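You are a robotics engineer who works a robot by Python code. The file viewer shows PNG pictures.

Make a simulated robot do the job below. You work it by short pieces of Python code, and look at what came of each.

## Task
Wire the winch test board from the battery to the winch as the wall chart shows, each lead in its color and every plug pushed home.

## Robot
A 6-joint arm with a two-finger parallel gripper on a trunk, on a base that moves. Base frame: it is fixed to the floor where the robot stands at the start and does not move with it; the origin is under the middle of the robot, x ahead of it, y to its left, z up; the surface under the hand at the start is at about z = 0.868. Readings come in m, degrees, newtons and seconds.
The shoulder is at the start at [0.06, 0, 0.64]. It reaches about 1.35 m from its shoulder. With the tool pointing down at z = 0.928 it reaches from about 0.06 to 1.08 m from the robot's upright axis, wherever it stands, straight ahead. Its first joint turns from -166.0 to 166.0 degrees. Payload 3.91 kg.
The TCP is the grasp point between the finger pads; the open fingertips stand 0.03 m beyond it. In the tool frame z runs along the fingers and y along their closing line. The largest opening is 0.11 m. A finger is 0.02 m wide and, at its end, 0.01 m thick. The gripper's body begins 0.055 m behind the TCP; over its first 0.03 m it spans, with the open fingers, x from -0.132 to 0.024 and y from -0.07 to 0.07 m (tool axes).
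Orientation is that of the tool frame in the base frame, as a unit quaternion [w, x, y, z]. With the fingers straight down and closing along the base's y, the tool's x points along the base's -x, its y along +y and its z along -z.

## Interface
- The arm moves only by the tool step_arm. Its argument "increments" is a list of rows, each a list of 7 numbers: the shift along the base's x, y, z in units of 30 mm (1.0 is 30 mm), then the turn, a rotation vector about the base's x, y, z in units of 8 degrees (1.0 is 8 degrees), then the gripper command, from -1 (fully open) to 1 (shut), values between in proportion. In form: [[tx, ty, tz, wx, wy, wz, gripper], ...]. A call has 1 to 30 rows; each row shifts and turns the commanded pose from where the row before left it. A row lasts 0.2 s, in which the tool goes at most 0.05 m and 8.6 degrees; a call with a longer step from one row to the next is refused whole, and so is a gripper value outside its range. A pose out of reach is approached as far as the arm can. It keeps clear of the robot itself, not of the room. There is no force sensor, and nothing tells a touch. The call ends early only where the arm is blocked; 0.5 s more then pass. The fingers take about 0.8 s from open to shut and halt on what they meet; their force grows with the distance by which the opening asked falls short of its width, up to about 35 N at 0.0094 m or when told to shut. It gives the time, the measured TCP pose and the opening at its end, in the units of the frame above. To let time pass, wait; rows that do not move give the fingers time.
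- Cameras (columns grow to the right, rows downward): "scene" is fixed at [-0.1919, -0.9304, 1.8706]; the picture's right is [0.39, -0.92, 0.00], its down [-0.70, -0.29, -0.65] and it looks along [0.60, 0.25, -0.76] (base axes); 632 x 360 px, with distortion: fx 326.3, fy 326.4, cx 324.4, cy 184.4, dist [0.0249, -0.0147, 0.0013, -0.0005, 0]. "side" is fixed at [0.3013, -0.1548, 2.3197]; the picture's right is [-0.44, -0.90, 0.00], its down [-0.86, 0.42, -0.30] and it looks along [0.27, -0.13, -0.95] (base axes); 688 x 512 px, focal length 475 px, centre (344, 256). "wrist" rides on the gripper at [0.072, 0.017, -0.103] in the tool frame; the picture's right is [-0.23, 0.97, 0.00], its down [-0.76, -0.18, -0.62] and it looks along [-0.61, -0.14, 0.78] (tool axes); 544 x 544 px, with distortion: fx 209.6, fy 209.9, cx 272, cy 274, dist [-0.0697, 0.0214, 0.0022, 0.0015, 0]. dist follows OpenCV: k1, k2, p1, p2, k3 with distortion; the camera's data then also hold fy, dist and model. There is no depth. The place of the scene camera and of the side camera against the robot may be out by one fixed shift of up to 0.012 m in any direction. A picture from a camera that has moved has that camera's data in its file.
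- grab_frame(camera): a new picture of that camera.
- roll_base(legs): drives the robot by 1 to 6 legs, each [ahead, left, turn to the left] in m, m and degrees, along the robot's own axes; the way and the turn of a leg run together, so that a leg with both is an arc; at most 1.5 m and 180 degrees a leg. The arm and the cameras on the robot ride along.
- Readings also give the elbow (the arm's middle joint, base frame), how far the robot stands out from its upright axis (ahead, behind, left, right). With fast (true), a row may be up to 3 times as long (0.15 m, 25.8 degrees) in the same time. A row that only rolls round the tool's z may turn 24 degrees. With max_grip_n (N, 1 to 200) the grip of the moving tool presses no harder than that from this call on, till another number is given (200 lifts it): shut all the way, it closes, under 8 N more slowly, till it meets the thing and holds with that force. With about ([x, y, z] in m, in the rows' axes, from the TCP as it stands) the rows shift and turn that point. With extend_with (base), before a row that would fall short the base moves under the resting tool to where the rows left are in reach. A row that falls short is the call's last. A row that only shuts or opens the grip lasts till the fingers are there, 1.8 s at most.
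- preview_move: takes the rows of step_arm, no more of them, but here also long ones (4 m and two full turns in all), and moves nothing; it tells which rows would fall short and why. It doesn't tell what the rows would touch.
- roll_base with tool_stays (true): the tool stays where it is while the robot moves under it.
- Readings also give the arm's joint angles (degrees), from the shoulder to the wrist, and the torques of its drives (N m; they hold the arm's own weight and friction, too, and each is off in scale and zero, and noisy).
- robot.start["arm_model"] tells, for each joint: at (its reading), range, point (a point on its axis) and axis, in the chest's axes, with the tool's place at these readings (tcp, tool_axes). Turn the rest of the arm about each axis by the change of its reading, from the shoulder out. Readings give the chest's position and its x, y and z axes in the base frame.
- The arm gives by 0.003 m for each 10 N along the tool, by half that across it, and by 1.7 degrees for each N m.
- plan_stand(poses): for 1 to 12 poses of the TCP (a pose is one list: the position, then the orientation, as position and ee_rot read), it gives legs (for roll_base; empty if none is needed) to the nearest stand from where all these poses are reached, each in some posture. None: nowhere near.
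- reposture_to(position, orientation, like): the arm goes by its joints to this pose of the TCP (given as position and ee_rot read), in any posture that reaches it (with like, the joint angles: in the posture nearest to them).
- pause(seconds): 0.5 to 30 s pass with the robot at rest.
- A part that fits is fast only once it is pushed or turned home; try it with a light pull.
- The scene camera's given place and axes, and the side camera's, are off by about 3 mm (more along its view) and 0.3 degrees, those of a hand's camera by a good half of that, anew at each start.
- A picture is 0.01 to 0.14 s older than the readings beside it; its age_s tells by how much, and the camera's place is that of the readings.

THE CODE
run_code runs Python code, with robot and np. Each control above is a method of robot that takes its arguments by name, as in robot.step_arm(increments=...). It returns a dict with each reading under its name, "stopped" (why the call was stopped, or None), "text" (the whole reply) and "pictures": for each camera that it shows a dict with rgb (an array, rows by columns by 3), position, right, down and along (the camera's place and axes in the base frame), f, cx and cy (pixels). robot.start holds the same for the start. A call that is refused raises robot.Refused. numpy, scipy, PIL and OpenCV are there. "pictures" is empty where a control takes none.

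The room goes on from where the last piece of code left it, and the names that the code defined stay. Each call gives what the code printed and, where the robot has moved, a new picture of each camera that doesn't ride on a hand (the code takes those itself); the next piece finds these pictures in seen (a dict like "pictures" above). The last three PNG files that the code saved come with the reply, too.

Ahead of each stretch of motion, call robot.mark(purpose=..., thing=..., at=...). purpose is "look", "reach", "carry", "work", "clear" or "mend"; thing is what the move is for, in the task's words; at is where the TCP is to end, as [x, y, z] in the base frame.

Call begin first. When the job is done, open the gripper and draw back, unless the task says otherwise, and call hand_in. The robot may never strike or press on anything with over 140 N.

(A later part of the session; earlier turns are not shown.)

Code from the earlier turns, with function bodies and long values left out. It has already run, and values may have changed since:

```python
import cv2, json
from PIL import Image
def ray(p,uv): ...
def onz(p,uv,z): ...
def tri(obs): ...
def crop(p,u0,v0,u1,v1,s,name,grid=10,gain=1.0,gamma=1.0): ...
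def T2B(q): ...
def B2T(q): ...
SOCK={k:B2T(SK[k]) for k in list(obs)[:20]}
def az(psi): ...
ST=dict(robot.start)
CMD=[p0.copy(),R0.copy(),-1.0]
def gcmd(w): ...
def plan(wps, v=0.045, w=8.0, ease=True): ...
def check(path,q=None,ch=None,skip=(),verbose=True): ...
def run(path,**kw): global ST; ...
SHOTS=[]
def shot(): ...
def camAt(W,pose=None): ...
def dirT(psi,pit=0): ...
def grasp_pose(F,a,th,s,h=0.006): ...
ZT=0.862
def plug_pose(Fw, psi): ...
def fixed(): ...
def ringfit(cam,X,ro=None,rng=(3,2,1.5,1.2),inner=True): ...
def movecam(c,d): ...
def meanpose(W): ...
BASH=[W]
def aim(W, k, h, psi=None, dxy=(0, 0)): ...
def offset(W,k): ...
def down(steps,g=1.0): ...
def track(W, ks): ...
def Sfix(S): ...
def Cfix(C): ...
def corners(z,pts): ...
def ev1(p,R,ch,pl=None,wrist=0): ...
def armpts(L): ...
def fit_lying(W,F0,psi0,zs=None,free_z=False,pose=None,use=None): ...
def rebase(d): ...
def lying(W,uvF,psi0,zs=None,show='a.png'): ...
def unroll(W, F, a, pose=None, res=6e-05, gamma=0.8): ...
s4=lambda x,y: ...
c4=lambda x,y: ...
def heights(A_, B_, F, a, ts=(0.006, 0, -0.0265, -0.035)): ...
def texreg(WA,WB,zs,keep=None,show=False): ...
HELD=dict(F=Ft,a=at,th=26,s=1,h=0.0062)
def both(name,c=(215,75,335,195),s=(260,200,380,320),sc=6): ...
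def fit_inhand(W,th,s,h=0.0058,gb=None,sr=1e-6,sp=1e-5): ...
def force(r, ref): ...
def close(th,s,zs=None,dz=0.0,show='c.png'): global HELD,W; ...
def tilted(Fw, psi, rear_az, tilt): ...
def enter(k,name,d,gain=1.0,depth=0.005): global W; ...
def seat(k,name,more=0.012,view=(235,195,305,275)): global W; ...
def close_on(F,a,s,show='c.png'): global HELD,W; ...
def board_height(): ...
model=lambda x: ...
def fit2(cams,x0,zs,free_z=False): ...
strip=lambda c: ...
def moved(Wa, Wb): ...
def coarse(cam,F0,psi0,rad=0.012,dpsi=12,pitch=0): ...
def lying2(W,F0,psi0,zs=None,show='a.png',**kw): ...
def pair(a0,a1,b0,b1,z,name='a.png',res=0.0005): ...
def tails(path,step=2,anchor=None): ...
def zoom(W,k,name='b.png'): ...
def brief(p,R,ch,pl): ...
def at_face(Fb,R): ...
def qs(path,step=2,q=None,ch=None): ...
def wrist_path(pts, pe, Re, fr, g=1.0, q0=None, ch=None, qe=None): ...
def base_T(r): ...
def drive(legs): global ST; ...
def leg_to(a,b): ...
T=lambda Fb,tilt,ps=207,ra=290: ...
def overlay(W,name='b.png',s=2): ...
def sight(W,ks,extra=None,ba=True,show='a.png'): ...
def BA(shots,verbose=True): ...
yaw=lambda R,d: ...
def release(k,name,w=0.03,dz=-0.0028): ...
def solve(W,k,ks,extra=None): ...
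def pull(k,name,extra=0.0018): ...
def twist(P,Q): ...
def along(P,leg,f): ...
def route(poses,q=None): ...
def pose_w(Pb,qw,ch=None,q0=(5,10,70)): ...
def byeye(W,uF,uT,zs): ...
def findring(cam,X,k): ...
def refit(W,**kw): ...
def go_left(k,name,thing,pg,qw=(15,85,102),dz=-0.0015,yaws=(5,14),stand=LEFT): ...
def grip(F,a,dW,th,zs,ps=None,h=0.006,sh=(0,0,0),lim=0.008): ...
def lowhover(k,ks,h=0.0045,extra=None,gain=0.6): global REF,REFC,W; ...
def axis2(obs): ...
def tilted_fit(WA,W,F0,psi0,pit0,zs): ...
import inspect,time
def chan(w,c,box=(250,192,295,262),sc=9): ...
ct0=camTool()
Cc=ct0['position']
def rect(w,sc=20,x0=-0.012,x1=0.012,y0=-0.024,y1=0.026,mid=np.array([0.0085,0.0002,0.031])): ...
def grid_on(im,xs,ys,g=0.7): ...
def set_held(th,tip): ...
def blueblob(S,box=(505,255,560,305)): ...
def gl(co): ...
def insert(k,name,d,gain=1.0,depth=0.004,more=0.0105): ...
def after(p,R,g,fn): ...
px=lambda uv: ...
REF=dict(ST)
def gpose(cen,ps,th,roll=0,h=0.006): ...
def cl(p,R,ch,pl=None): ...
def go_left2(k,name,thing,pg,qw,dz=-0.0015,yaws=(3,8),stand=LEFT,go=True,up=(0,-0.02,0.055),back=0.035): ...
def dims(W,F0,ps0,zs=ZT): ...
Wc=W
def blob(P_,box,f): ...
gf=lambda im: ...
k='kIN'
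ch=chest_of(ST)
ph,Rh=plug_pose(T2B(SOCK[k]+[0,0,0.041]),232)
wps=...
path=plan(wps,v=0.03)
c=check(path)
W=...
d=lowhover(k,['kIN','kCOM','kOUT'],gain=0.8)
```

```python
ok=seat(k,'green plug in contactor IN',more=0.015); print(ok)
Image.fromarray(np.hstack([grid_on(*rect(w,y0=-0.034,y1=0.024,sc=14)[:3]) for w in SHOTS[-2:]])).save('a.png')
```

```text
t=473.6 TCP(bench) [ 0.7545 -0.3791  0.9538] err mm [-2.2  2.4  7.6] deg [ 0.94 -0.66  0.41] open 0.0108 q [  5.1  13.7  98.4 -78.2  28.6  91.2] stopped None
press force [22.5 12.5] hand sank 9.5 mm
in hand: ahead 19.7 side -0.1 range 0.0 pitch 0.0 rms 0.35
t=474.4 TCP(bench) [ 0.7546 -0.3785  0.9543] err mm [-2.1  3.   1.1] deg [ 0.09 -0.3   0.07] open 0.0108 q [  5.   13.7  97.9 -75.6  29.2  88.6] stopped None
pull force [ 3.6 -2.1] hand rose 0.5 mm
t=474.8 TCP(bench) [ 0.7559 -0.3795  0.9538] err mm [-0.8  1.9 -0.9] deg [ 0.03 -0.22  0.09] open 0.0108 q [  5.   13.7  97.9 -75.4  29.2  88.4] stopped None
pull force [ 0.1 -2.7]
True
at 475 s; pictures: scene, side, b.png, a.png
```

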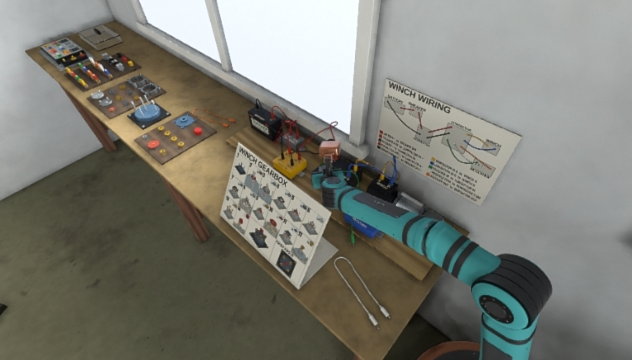

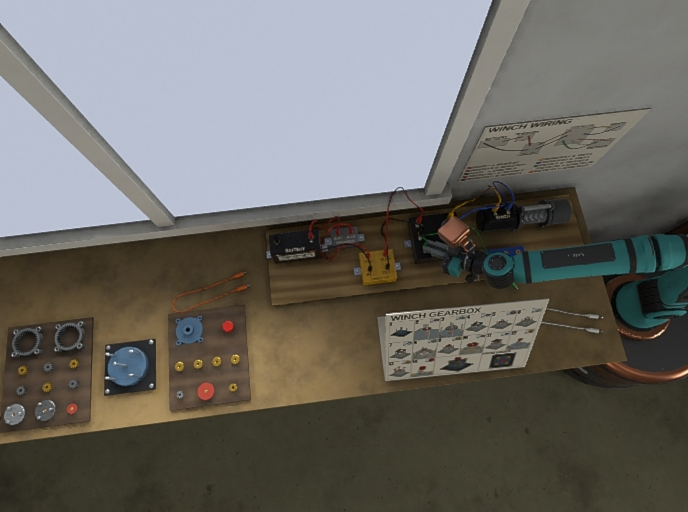

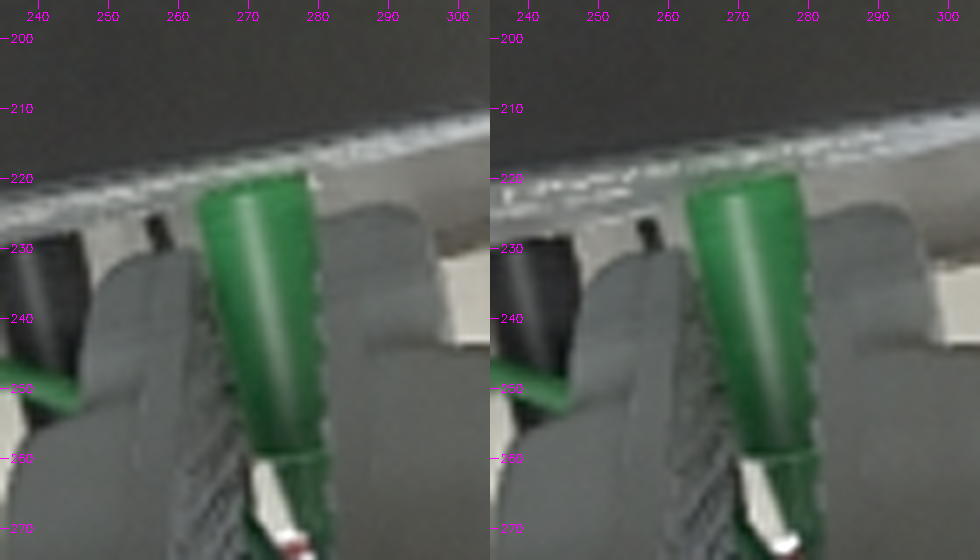

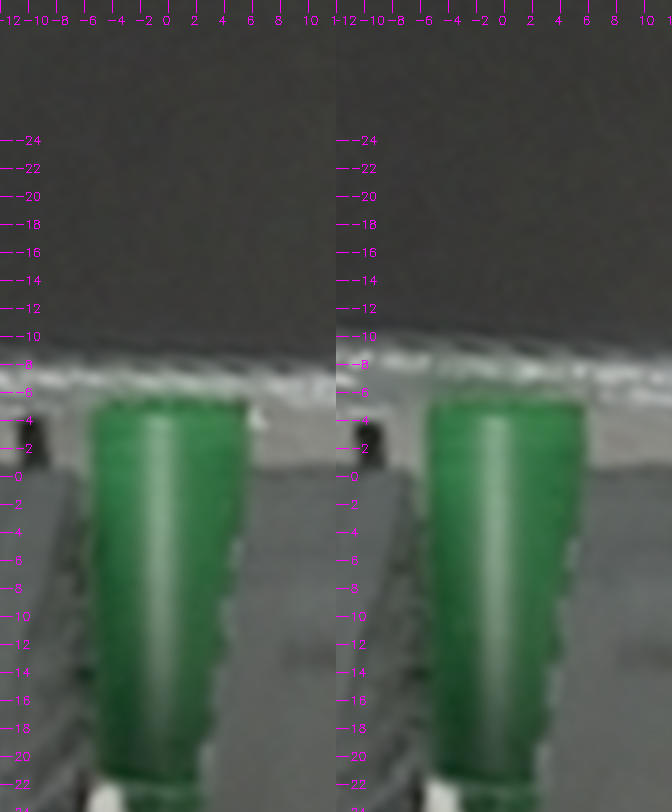

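```python
S,C=fixed(); Image.fromarray(np.hstack([crop(C,335,205,380,255,14,None,gamma=0.7),crop(S,495,255,540,305,14,None,gamma=0.7)])).save('a.png')
```

```text
at 475 s; pictures: a.png
```

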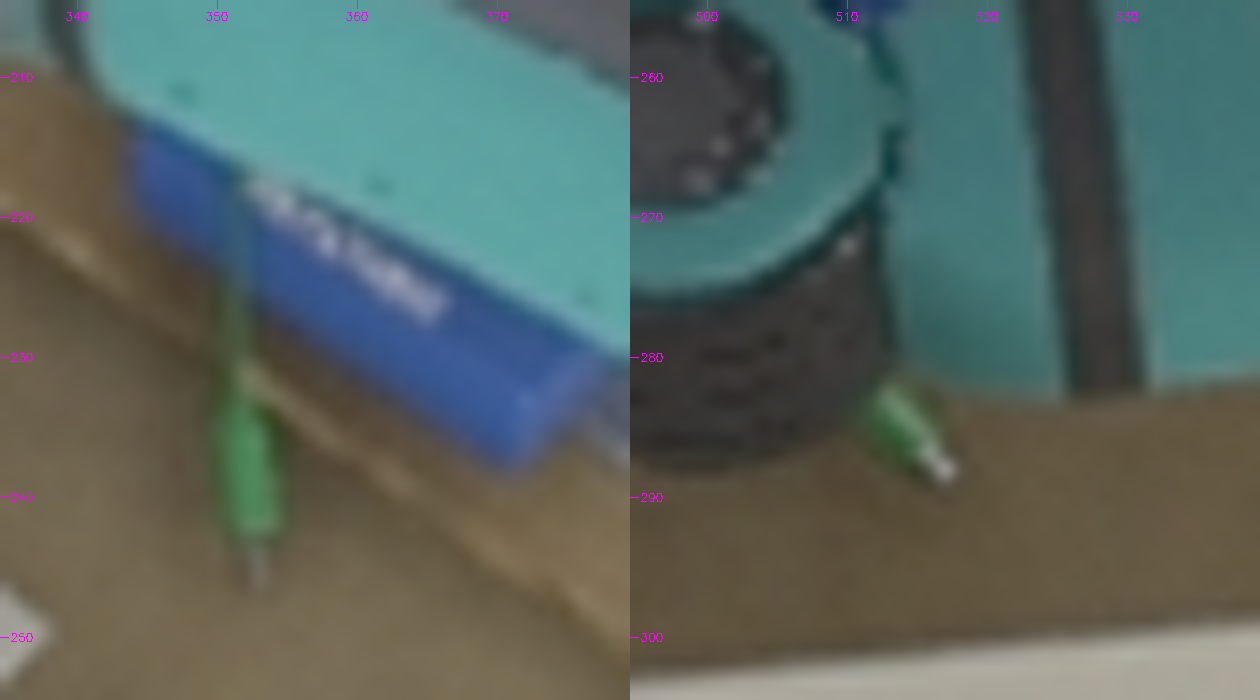

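```python
Xt,e=tri([(Cfix(C),np.array([353.0,246.2])),(Sfix(S),np.array([517.4,288.7]))]); print(B2T(Xt),e)
a_=axis2([(Cfix(C),(352.9,245),(351.5,233.5)),(Sfix(S),(517.2,288.4),(512.3,282.8))])
Xc=onz(Cfix(C),np.array([351.4,220.]),0.911); print(B2T(Xc)); v_=B2T(Xt-Xc); print(np.degrees(np.arctan2(v_[1],v_[0]))%360,np.degrees(np.arcsin(v_[2]/np.linalg.norm(v_))))
Xt[2]=ZT+0.002
for ps in (215,225):
  a_=dirT(ps,-29); Fb=Xt-a_*0.013
  for th in (26,29,32):
    pg,Rg=grasp_pose(Fb+a_*0.0015,a_,th,1,0.0085); print(ps,th,np.round(B2T(pg),3),ev1(pg,Rg,ch))
```

```text
[ 0.6171 -0.637   0.8626] [array([-0.1,  0.1]), array([ 0. , -0.1])]
psi 230.1 pitch -38.3
[ 0.6718 -0.5833  0.911 ]
224.47107639304966 -32.22955863157406
215 26 [ 0.639 -0.622  0.905] hand=20 housing/winch | q=[  5   3 105  -2  70  50] arm=48 wrist/card self=45
215 29 [ 0.639 -0.622  0.905] hand=17 housing/winch | q=[  6   4 104   0  73  48] arm=56 wrist/card self=43
215 32 [ 0.639 -0.621  0.905] hand=14 housing/winch | q=[  6   4 103   2  75  47] arm=64 wrist/card self=41
225 26 [ 0.636 -0.618  0.905] hand=23 fing/receiver | q=[  5   3 104  -2  70  40] arm=46 wrist/card self=42
225 29 [ 0.636 -0.618  0.905] hand=22 fing/receiver | q=[  5   4 104   0  73  38] arm=52 wrist/card self=40
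225 32 [ 0.636 -0.618  0.905] hand=21 fing/receiver | q=[  6   5 103   2  75  37] arm=59 wrist/card self=37
at 475 s; pictures: none, as the robot has not moved
```

```python
a_=dirT(227,-33); Fb=Xt-a_*0.013; th=30
pg,Rg=grasp_pose(Fb+a_*0.0015,a_,th,1,0.0085); ph=pg+[0,0,0.034]
g=gcmd(0.03); dz=-0.0015; p0,R0=CMD[0]+[0,0,dz],CMD[1].copy()
p1=p0-R0[:,2]*0.024+[0,0,0.004]; R1=yaw(R0,1); p2=T2B([0.745,-0.425,1.03]); R2=yaw(R0,3)
wp=after(p2,R2,g,lambda:wrist_path([T2B([0.735,-0.505,1.08]),T2B([0.695,-0.58,1.065]),T2B([0.655,-0.613,1.005])],ph,Rg,[[.13,.05,.15],[.5,.38,.5],[.88,.85,.88]],g=g))
wps=[(p1,R1,g),(p2,R2,g)]+wp
path=plan(wps); c=check(path); qs(path,1)
```

```text
n=13 hand 40 fing/contactor@0 arm 41 wrist/card@2 self 38 jm 41 dq 11 min|j6| 29 q [  4.   2. 102.  -2.  74.  38.]
0 True [ 0.744 -0.398  0.967] [  4.  12.  99. -74.  29.  87.] self 51 hand 40 fing/contactor arm 44 wrist/rib12
1 True [ 0.745 -0.415  1.008] [  5.   9.  98. -67.  29.  79.] self 52 hand 63 fing/plug MB arm 50 fore/card
2 True [ 0.744 -0.439  1.045] [  5.   6.  98. -61.  29.  72.] self 53 hand 89 body/wbox arm 41 wrist/card
3 True [ 0.74  -0.475  1.071] [  5.   2. 100. -57.  30.  69.] self 53 hand 89 body/card arm 43 wrist/card
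4 True [ 0.732 -0.515  1.08 ] [  5.  -2. 102. -52.  33.  66.] self 53 hand 80 body/card arm 57 wrist/card
5 True [ 0.714 -0.554  1.074] [  4.  -4. 103. -41.  39.  59.] self 53 hand 65 body/card arm 70 wrist/card
6 True [ 0.695 -0.58   1.065] [  3.  -6. 103. -33.  46.  56.] self 52 hand 53 body/card arm 77 wrist/card
7 True [ 0.683 -0.593  1.054] [  3.  -5. 102. -25.  52.  50.] self 52 hand 50 body/card arm 80 wrist/card
8 True [ 0.672 -0.603  1.038] [  3.  -4. 101. -18.  58.  46.] self 51 hand 47 body/card arm 76 wrist/card
9 True [ 0.662 -0.61   1.019] [  4.  -3. 100. -13.  64.  44.] self 47 hand 43 body/card arm 68 wrist/card
10 True [ 0.651 -0.615  0.996] [  4.  -1. 100.  -8.  69.  41.] self 43 hand 44 body/card arm 56 wrist/card
11 True [ 0.639 -0.618  0.959] [  4.   1. 101.  -4.  72.  39.] self 40 hand 56 body/card arm 44 wrist/card
12 True [ 0.633 -0.619  0.94 ] [  4.   2. 102.  -2.  74.  38.] self 38 hand 49 housing/winch arm 44 wrist/card
at 475 s; pictures: none, as the robot has not moved
```

```python
src=inspect.getsource(tilted_fit).replace("0.0025+0.007*np.sin","0.0018+0.0122*np.sin"); exec(src)
release(k,'green plug in contactor IN',w=0.028,dz=dz)
robot.mark(purpose='reach',thing='green lead, second plug',at=[float(v) for v in pg])
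path=plan(wps); run(path[:-4]); WA=shot(); run(path[-4:]); W=shot()
F,a,dW=tilted_fit(WA,W,Fb,227,-33,ZT)
Image.fromarray(np.hstack([WA['rgb'],W['rgb']])).save('b.png')
```

```text
t=475.3 TCP(bench) [ 0.7553 -0.3775  0.9525] err mm [-1.5  3.9 -0.7] deg [-0.02 -0.25  0.18] open 0.0273 q [  5.   13.8  97.7 -75.1  29.2  88.1] stopped None
t=477.6 TCP(bench) [ 0.6716 -0.5998  1.0412] err mm [-0.5  2.8  2.6] deg [ 0.39 -0.02  0.38] open 0.03 q [  3.6  -4.5 100.9 -18.1  57.7  46. ] stopped None
t=478.9 TCP(bench) [ 0.6311 -0.6172  0.9447] err mm [-2.4  2.3  4.3] deg [ 0.09 -0.03  0.29] open 0.03 q [  4.3   1.8 101.4  -1.9  74.   37.7] stopped None
face [ 0.6249 -0.6303  0.8702] psi 227.5 pitch -31.9 +-0.8 shift [-0.9 -0.5] rms 0.31
at 479 s; pictures: scene, side, a.png, b.png
```

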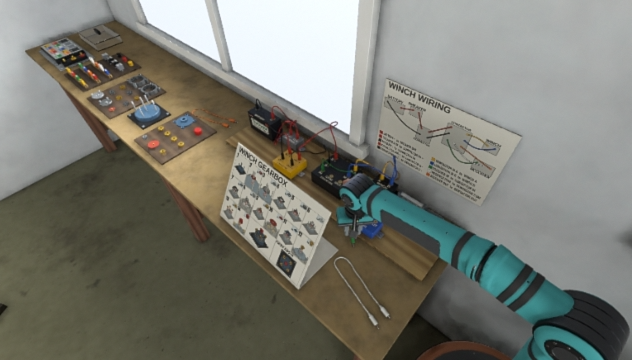

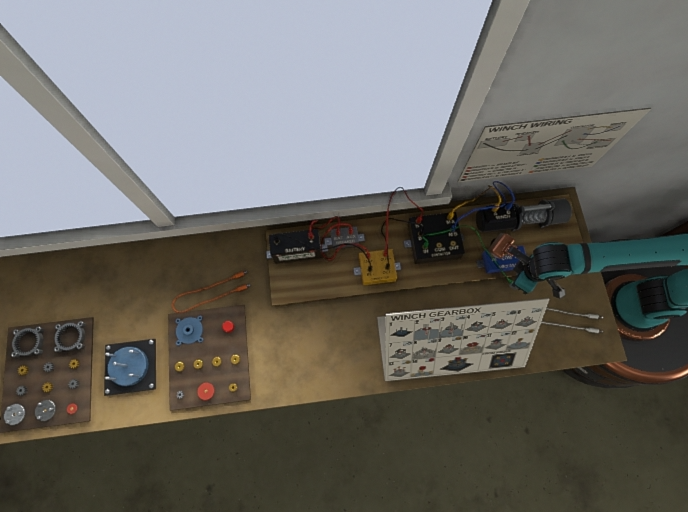

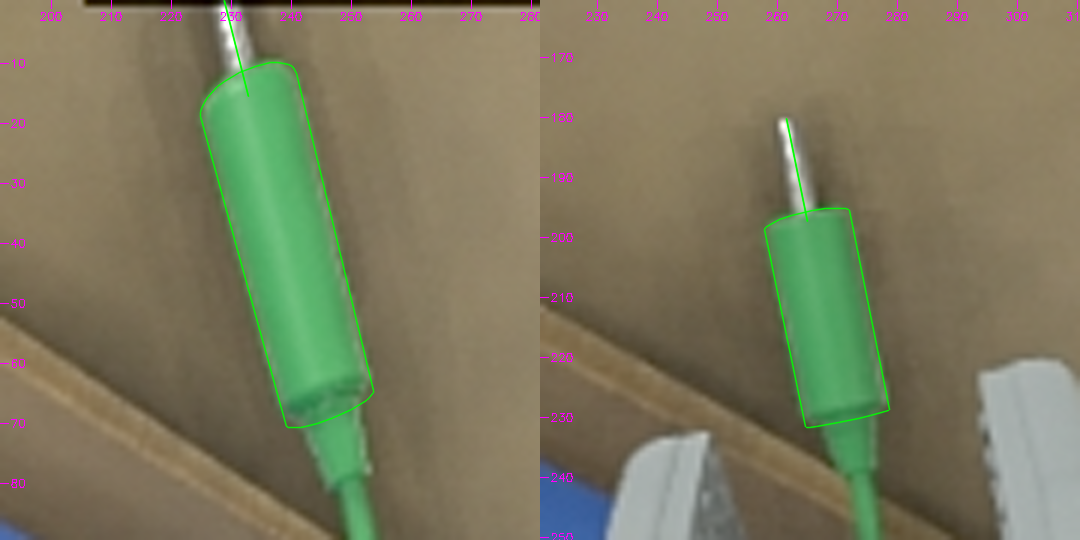

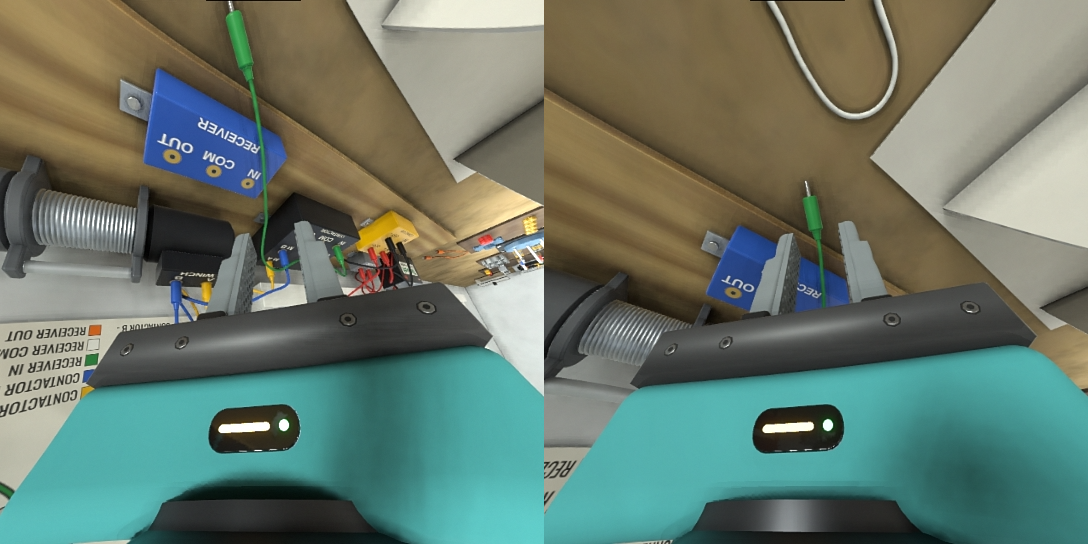

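```python
pg,Rg=grasp_pose(F+a*0.0015,a,29,1,0.0085); pg=pg-dW*[1,1,0.8]
path=plan([(pg+[0,0,0.012],Rg,CMD[2]),(pg,Rg,CMD[2])],v=0.02); c=check(path); print([np.round(B2T(pg+Rg@[x_,y_,0.03]),3) for x_ in(-.01,.01) for y_ in(-.025,.025)])
if c['hand']>0.015:
    run(path); close_on(F,a,1); Wc=W
    Image.fromarray(grid_on(*rect(W,y0=-0.028,y1=0.026,sc=16)[:3])).save('a.png'); print(HELD)
```

```text
n=2 hand 21 fing/receiver@1 arm 45 wrist/card@0 self 40 jm 42 dq 2 min|j6| 70 q [  5.   3. 105.  -2.  70.  37.]
[array([ 0.662, -0.63 ,  0.874]), array([ 0.625, -0.596,  0.874]), array([ 0.649, -0.645,  0.873]), array([ 0.612, -0.611,  0.873])]
t=479.8 TCP(bench) [ 0.6328 -0.6202  0.9039] err mm [-3.1  1.4  0.8] deg [ 0.24 -0.03  0.25] open 0.03 q [  4.6   2.4 104.9  -1.8  70.   37. ] stopped None
t=480.4 TCP(bench) [ 0.6324 -0.6201  0.9037] err mm [-3.6  1.5  0.6] deg [ 0.24 -0.03  0.36] open 0.0102 q [  4.6   2.4 104.9  -1.8  70.   37. ] stopped None
th 28.8 h 9.2
in hand: ahead 18.7 side 0.4 range -0.0 pitch -0.0 rms 0.35
{'th': np.float64(28.83967973132702), 's': 1, 'h': 0.0085, 'a': array([ 0.876 , -0.    ,  0.4824]), 'F': array([0.0152, 0.0002, 0.0342])}
at 480 s; pictures: scene, side, c.png, a.png
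```

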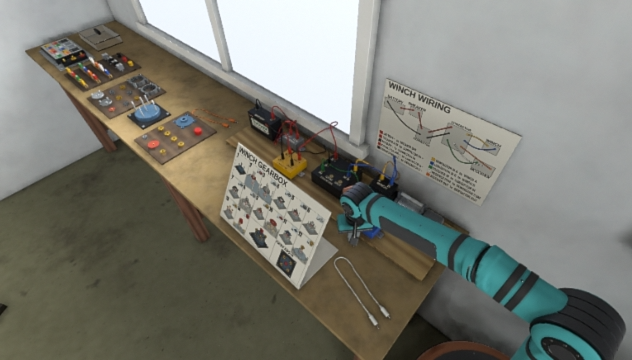

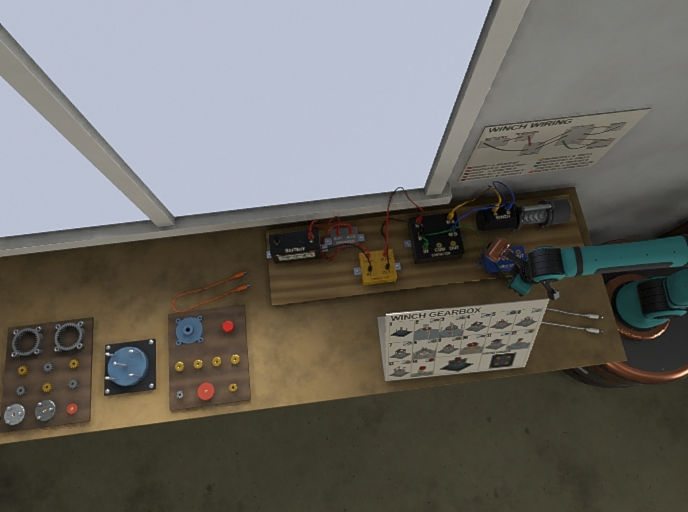

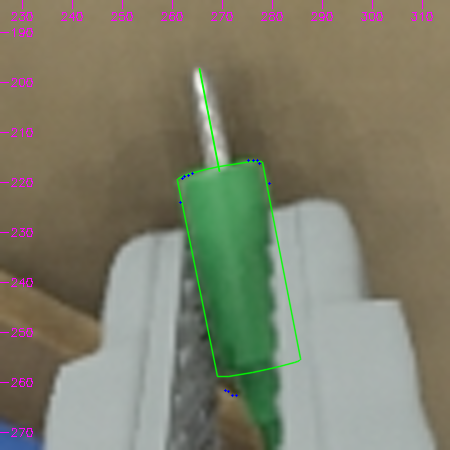

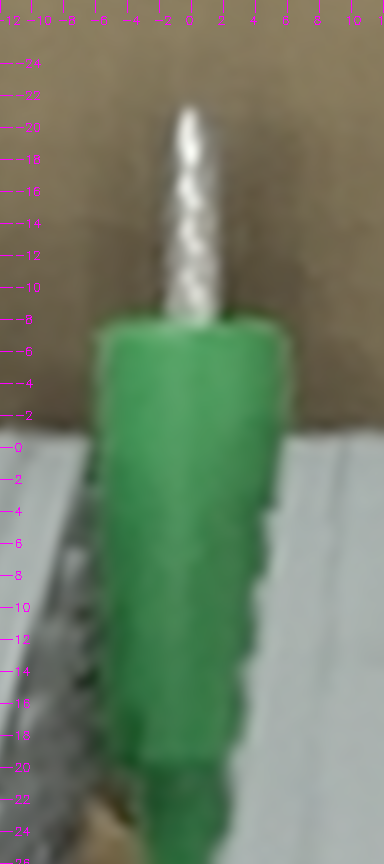

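```python
dn_=np.array([-np.sin(np.radians(HELD['th'])),0,np.cos(np.radians(HELD['th']))]); HELD['F']=HELD['F']-dn_*0.0005; HELD['h']=0.009
k='rIN'; p0,R0=CMD[0].copy(),CMD[1].copy()
ph,Rh=plug_pose(T2B(SOCK[k]+[0,0,0.041]),231)
wps=[(p0+T2B([0.003,0.003,0.03]),R0,1.),T([0.655,-0.612,0.965],48,228,45),T([0.70,-0.585,1.0],28,230,35),T([0.726,-0.568,0.985],10,231,25),(ph,Rh,1.)]
path=plan(wps,v=0.03); c=check(path); qs(path,1); print(ev1(*plug_pose(T2B(SOCK[k]),231),ch))
if c['hand']>0.02 and c['arm']>0.035:
    robot.mark(purpose='carry',thing='green lead to receiver IN',at=[float(v) for v in ph])
    run(path); W=shot(); d=solve(W,k,['rIN','rCOM','kOUT','kCOM'])
    S,C=fixed(); Image.fromarray(np.hstack([W['rgb'],crop(C,300,130,436,266,4,None,gamma=0.7),crop(S,405,170,541,306,4,None,gamma=0.7)])).save('b.png')
    Image.fromarray(np.hstack([grid_on(*rect(w,y0=-0.028,y1=0.026,sc=14)[:3]) for w in (Wc,W)])).save('a.png')
```

```text
n=11 hand 34 housing/winch@0 arm 46 wrist/card@0 self 39 jm 30 dq 19 min|j6| 33 q [  2.  -6. 117. -70.  33.  85.]
0 True [ 0.637 -0.62   0.919] [  5.   3. 104.  -2.  72.  37.] self 40 hand 34 housing/winch arm 46 wrist/card
1 True [ 0.642 -0.617  0.948] [  5.   2. 101.  -3.  73.  37.] self 39 hand 53 housing/wbox arm 50 wrist/card
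2 True [ 0.65  -0.613  0.976] [  5.   1. 100.  -5.  72.  38.] self 40 hand 55 body/card arm 55 wrist/card
3 True [ 0.662 -0.608  1.002] [ 6. -0. 99. -7. 70. 38.] self 42 hand 52 body/card arm 70 wrist/card
4 True [ 0.676 -0.602  1.02 ] [  6.  -2.  99. -10.  63.  39.] self 46 hand 58 body/card arm 80 wrist/card
5 True [ 0.691 -0.596  1.033] [  6.  -4. 101. -14.  56.  41.] self 51 hand 67 body/card arm 90 wrist/card
6 True [ 0.703 -0.591  1.036] [  6.  -5. 103. -20.  49.  45.] self 53 hand 72 body/card arm 90 wrist/card
7 True [ 0.713 -0.586  1.029] [  6.  -6. 107. -30.  41.  51.] self 54 hand 78 body/card arm 82 wrist/card
8 True [ 0.717 -0.583  1.018] [  5.  -6. 111. -43.  35.  62.] self 53 hand 87 body/card arm 78 wrist/card
9 True [ 0.713 -0.584  0.992] [  3.  -6. 115. -62.  33.  78.] self 51 hand 79 fing/winch arm 88 wrist/card
10 True [ 0.71  -0.585  0.979] [  2.  -6. 117. -70.  33.  85.] self 50 hand 70 cam/receiver arm 83 wrist/card
hand=30 fing/receiver | q=[  2  -4 120 -77  32  93] arm=67 wrist/receiver self=49
t=483.2 TCP(bench) [ 0.7065 -0.5809  0.9811] err mm [-3.3  3.7  2. ] deg [-0.11  0.01  0.13] open 0.0102 q [  2.2  -6.  117.  -69.2  32.7  84.5] stopped None
rIN [-2.5 -0.1] r 6.9 e 0.14 f 1.00; rCOM [-2.6 -0.3] r 7.0 e 0.09 f 1.00; kOUT [-1.3  0.5] r 7.9 e 0.09 f 0.89; kCOM [-0.6  0. ] r 6.6 e 0.15 f 0.75; 
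rms 0.60 mount [ 0.5 -1.4  1.3] [ 0.15 -0.14 -0.06] scale 0.0022
shot 163 d [-1.3  0.4  0.1] [-0.06  0.03  0.08] {'rIN': (0.0, -0.0), 'rCOM': (-0.0, 0.0), 'kOUT': (0.0, -0.0)}
in hand: ahead 17.7 side 0.2 range 0.0 pitch 0.0 rms 0.35
pin tip - socket (mm) [-3.6  2.5 29.4] toward hand 0.3 sideways -4.4 axis [-0.  -0.1]
sigma [0.5 0.5 0.3] pose-cmd [-3.1  2.4  1.1]
at 483 s; pictures: scene, side, c.png, b.png, a.png
```

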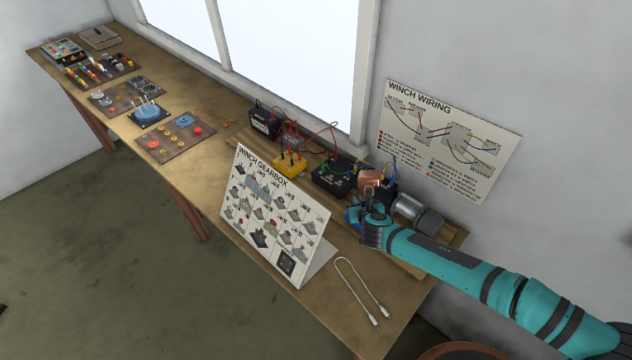

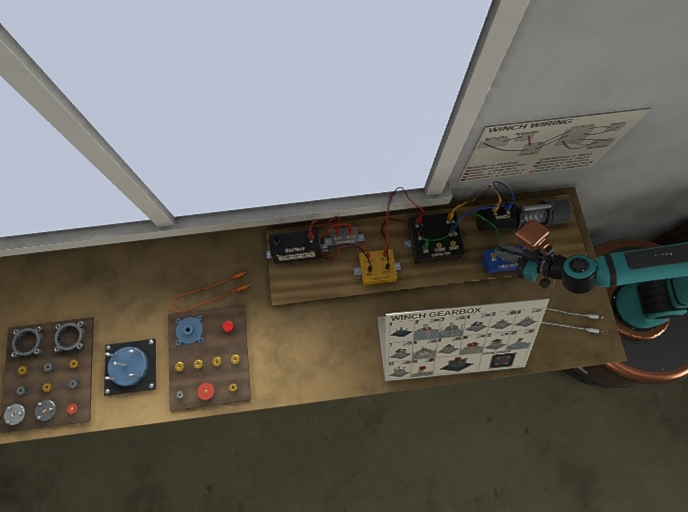

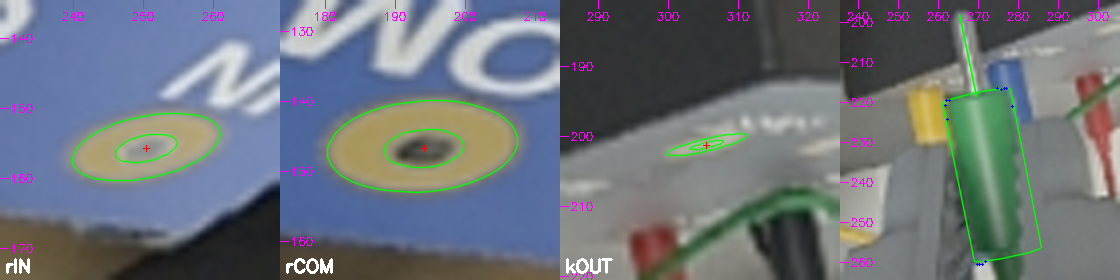

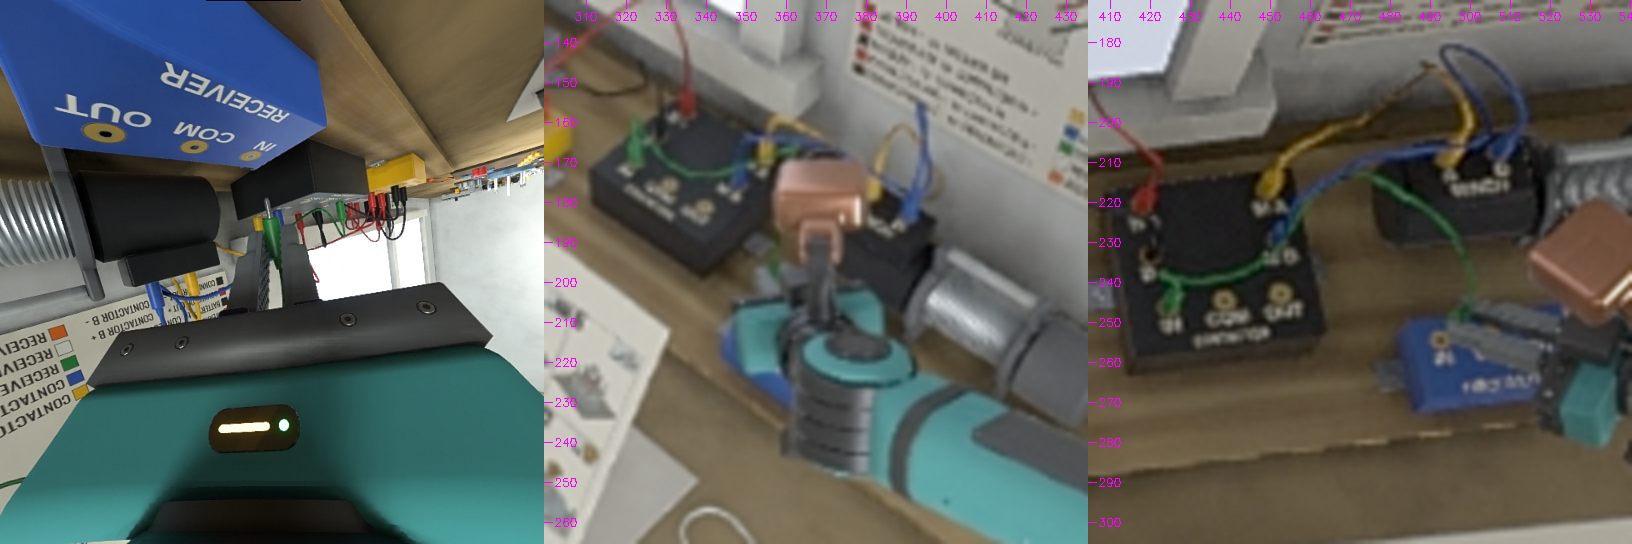

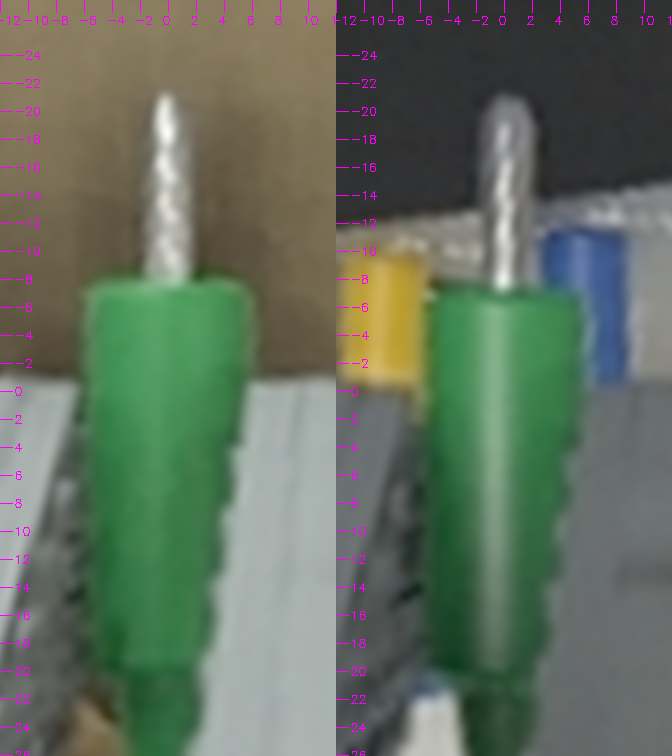

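```python
W['obs'].pop('kOUT',None)
Wh=W; d=lowhover(k,['rIN','rCOM','rOUT'],gain=0.9); zoom(W,k)
Image.fromarray(np.hstack([grid_on(*rect(w,y0=-0.032,y1=0.026,sc=14)[:3]) for w in (SHOTS[156],Wc,Wh,W)])).save('a.png')
```

```text
n=4 hand 46 fing/receiver@2 arm 81 wrist/receiver@2 self 50 jm 28 dq 3 min|j6| 32 q [  3.  -5. 119. -74.  32.  90.]
t=484.3 TCP(bench) [ 0.7127 -0.5844  0.9558] err mm [-0.4  2.5  1.6] deg [-0.16 -0.12  0.43] open 0.0102 q [  2.7  -5.4 119.2 -73.4  31.4  89.2] stopped None
rIN [-0.2 -0.2] r 7.0 e 0.07 f 0.92; rCOM [-0.5 -0. ] r 7.0 e 0.14 f 0.92; rOUT [-0.4  0.1] r 7.0 e 0.07 f 1.00; 
rms 0.60 mount [ 0.5 -1.4  1.4] [ 0.15 -0.15 -0.06] scale 0.0022
shot 164 d [-1.2  0.3  0.1] [ 0.06  0.01 -0.03] {'rIN': (-0.0, 0.0), 'rCOM': (0.1, -0.0), 'rOUT': (-0.0, -0.0)}
in hand: ahead 17.8 side 0.6 range 0.0 pitch 0.0 rms 0.32
pin tip - socket (mm) [1.1 0.1 4.5] toward hand -0.8 sideways 0.8 axis [0.1 0. ]
sigma [0.3 0.2 0.1] pose-cmd [-1.4  2.2  1.2]
at 484 s; pictures: scene, side, c.png, b.png, a.png
```

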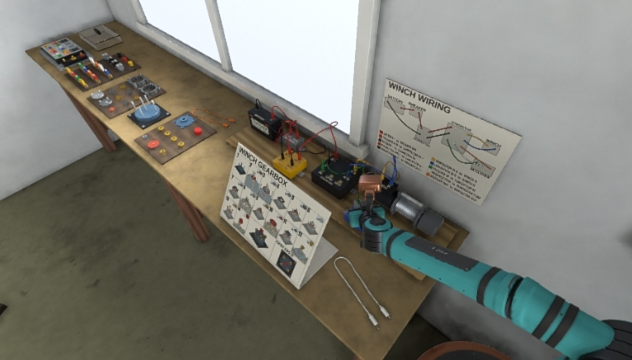

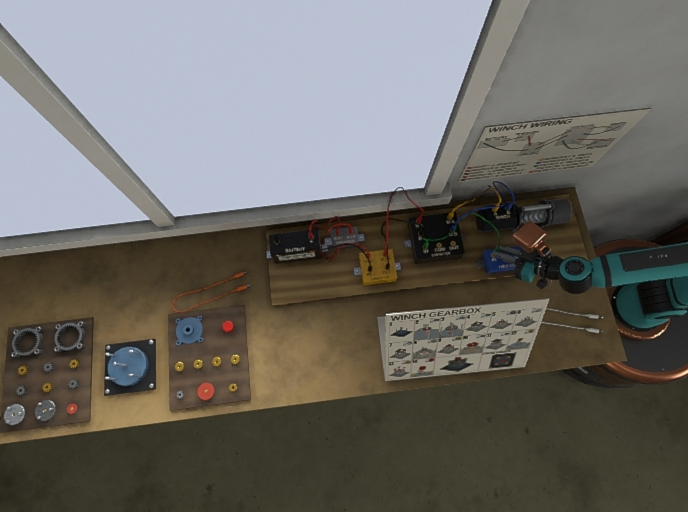

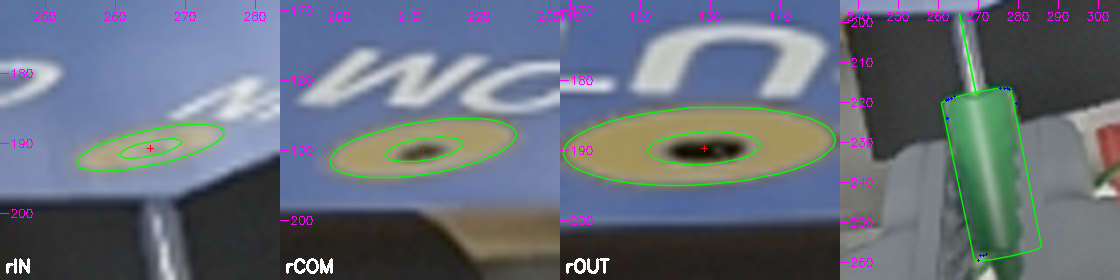

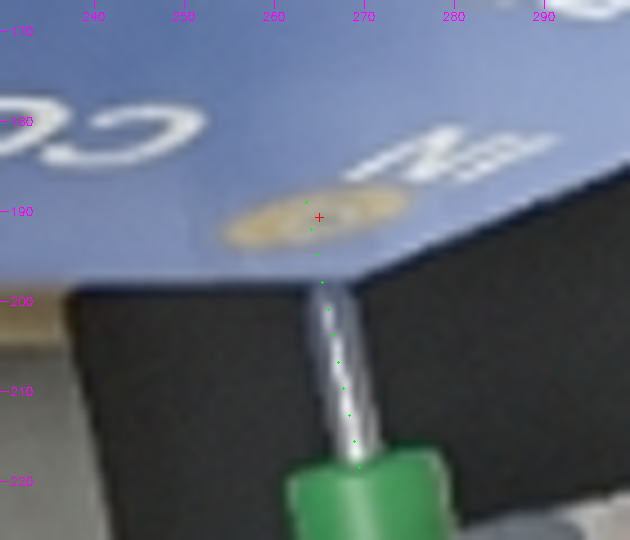

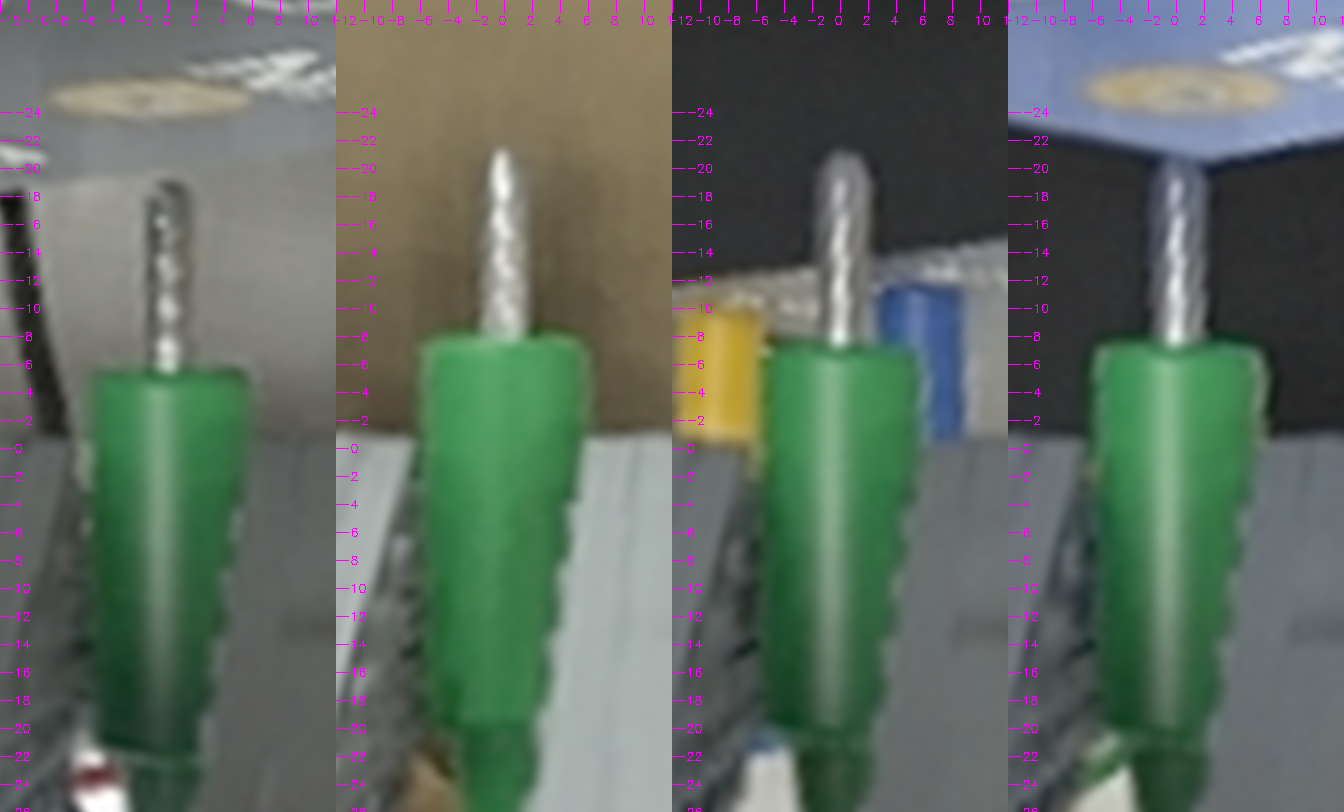

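```python
d=np.array([0.0004,-0.0003,0.0045]); print(insert(k,'green plug in receiver IN',d,depth=0.0045,more=0.0145))
```

```text
t=485.3 TCP(bench) [ 0.7105 -0.5845  0.9504] err mm [-2.2  2.1  5.2] deg [ 0.45 -0.38  0.52] open 0.0102 q [  2.6  -5.2 119.8 -75.9  31.4  91.9] stopped None
force [19.6  8.4]
in hand: ahead 17.8 side 0.4 range -0.0 pitch 0.0 rms 0.26
force high, stopping
False
at 485 s; pictures: scene, side, b.png, a.png
```

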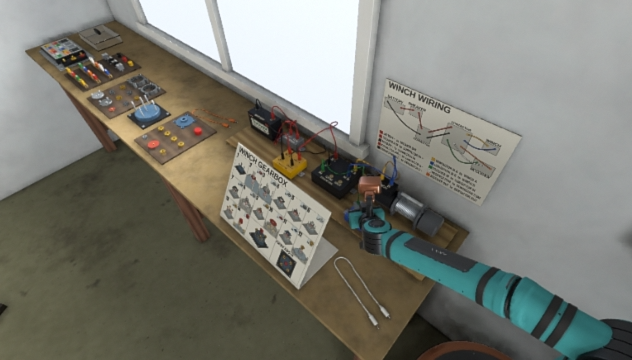

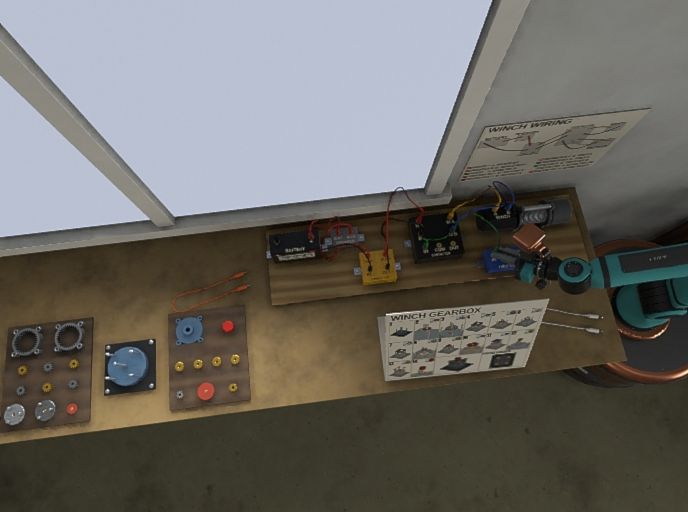

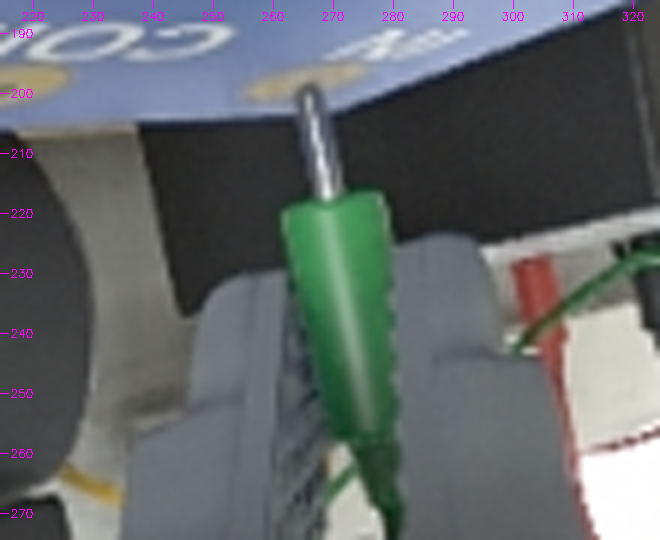

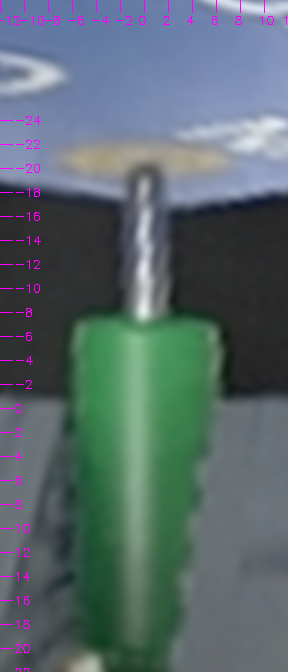

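```python
def rz(w,y0=-0.028,y1=-0.015,sc=60):
    im,xs_,ys_,_=rect(w,sc=sc,x0=-0.009,x1=0.009,y0=y0,y1=y1); o=np.clip(im,0,255).astype(np.uint8).copy()
    for t in range(int(y0*1e3)+1,int(y1*1e3)): i=int((t-y0*1e3)*sc); cv2.line(o,(0,i),(15,i),(255,0,255),1); cv2.putText(o,str(t),(18,i+4),0,0.45,(255,0,255),1)
    return o
Image.fromarray(np.vstack([rz(W,-0.025,-0.017),rz(SHOTS[-2],-0.028,-0.017)])).save('a.png')
for w in (Wh,W):
    im,xs_,ys_,_=rect(w,sc=5,x0=-0.0003,x1=0.0009,y0=-0.024,y1=-0.018); print(np.round(ys_*1e3,1)[::2]); print(np.round(im.mean(1)@[.3,.59,.11])[::2])
cam=camAt(W,meanpose(W)); c_,r_,e_,fr_=ringfit(cam,onz(cam,np.array([265.3,198.3]),SOCK[k][2]),rng=(2,1.5,1.2)); print(c_,r_,e_,fr_)
mid,e1,e2,e3,D=rect(W,sc=1)[3]; v_=ray(ct0,c_); P_=Cc+v_*D/(v_@e3)-mid; print('ring centre',P_@e1*1e3,P_@e2*1e3)
sight(W,['rIN','rCOM','rOUT']); BASH.append(W); BA(BASH); offset(W,k)
```

```text
[-24.  -23.6 -23.2 -22.8 -22.4 -22.  -21.6 -21.2 -20.8 -20.4 -20.  -19.6 -19.2 -18.8 -18.4 -18. ]
[ 24.  24.  25.  25.  24.  23.  28.  44.  69.  87.  94.  97. 110. 128. 133. 128.]
[-24.  -23.6 -23.2 -22.8 -22.4 -22.  -21.6 -21.2 -20.8 -20.4 -20.  -19.6 -19.2 -18.8 -18.4 -18. ]
[108. 109. 108. 106. 108. 117. 129. 133. 121.  89.  61.  60.  80. 104. 112. 107.]
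[265.1978 198.1918] 0.0066235977773257595 0.10192721987725008 0.8888888888888888
ring centre -0.1178468900032599 -20.662612204198822
rIN [ 1.9 -0.1] r 7.2 e 0.12 f 0.50; rCOM [-0.7 -2.8] r 6.8 e 0.07 f 0.89; rOUT [-1.7 -3.7] r 6.6 e 0.16 f 1.00; 
rms 0.60 mount [ 0.5 -1.4  1.4] [ 0.15 -0.15 -0.06] scale 0.0022
shot 165 d [0.2 0.1 1.2] [-0.01 -0.01  0.  ] {'rCOM': (0.0, 0.0)}
pin tip - socket (mm) [ 0.9  0.3 -0.2] toward hand -0.9 sideways 0.5 axis [0.4 0.6]
at 485 s; pictures: a.png
```

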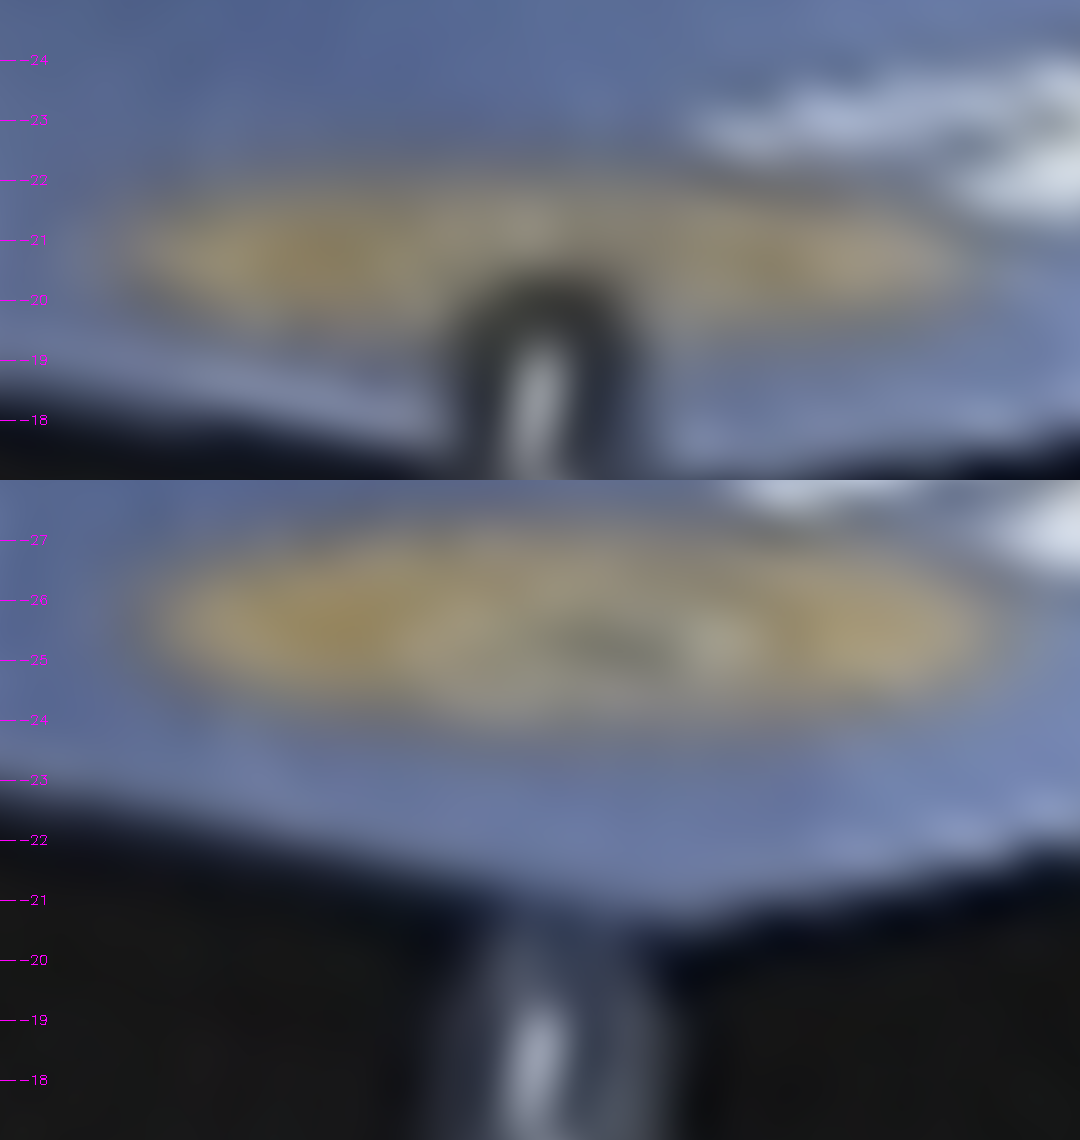

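```python
robot.mark(purpose='mend',thing='green plug in receiver IN',at=[float(v) for v in CMD[0]+az(235)*0.0019])
p_,R_=CMD[0].copy(),CMD[1]; s_=az(235)*0.0019
run([(p_+[0,0,0.0045]+s_*0.3,R_,1.),(p_+[0,0,0.005]+s_,R_,1.),(p_+[0,0,0.0025]+s_,R_,1.),(p_+s_,R_,1.)]); print(force(ST,REF))
W=shot(); refit(W); Image.fromarray(np.vstack([rz(W,-0.025,-0.012,50),rz(SHOTS[-2],-0.025,-0.017,50)])).save('a.png')
```

```text
t=486.5 TCP(bench) [ 0.7093 -0.5852  0.9466] err mm [-2.2  3.   1.4] deg [-0.12 -0.09  0.33] open 0.0102 q [  2.6  -5.2 119.9 -74.8  31.3  90.9] stopped None
[4.6 1.6]
in hand: ahead 17.8 side 0.5 range 0.0 pitch 0.0 rms 0.13
at 487 s; pictures: scene, side, a.png
```

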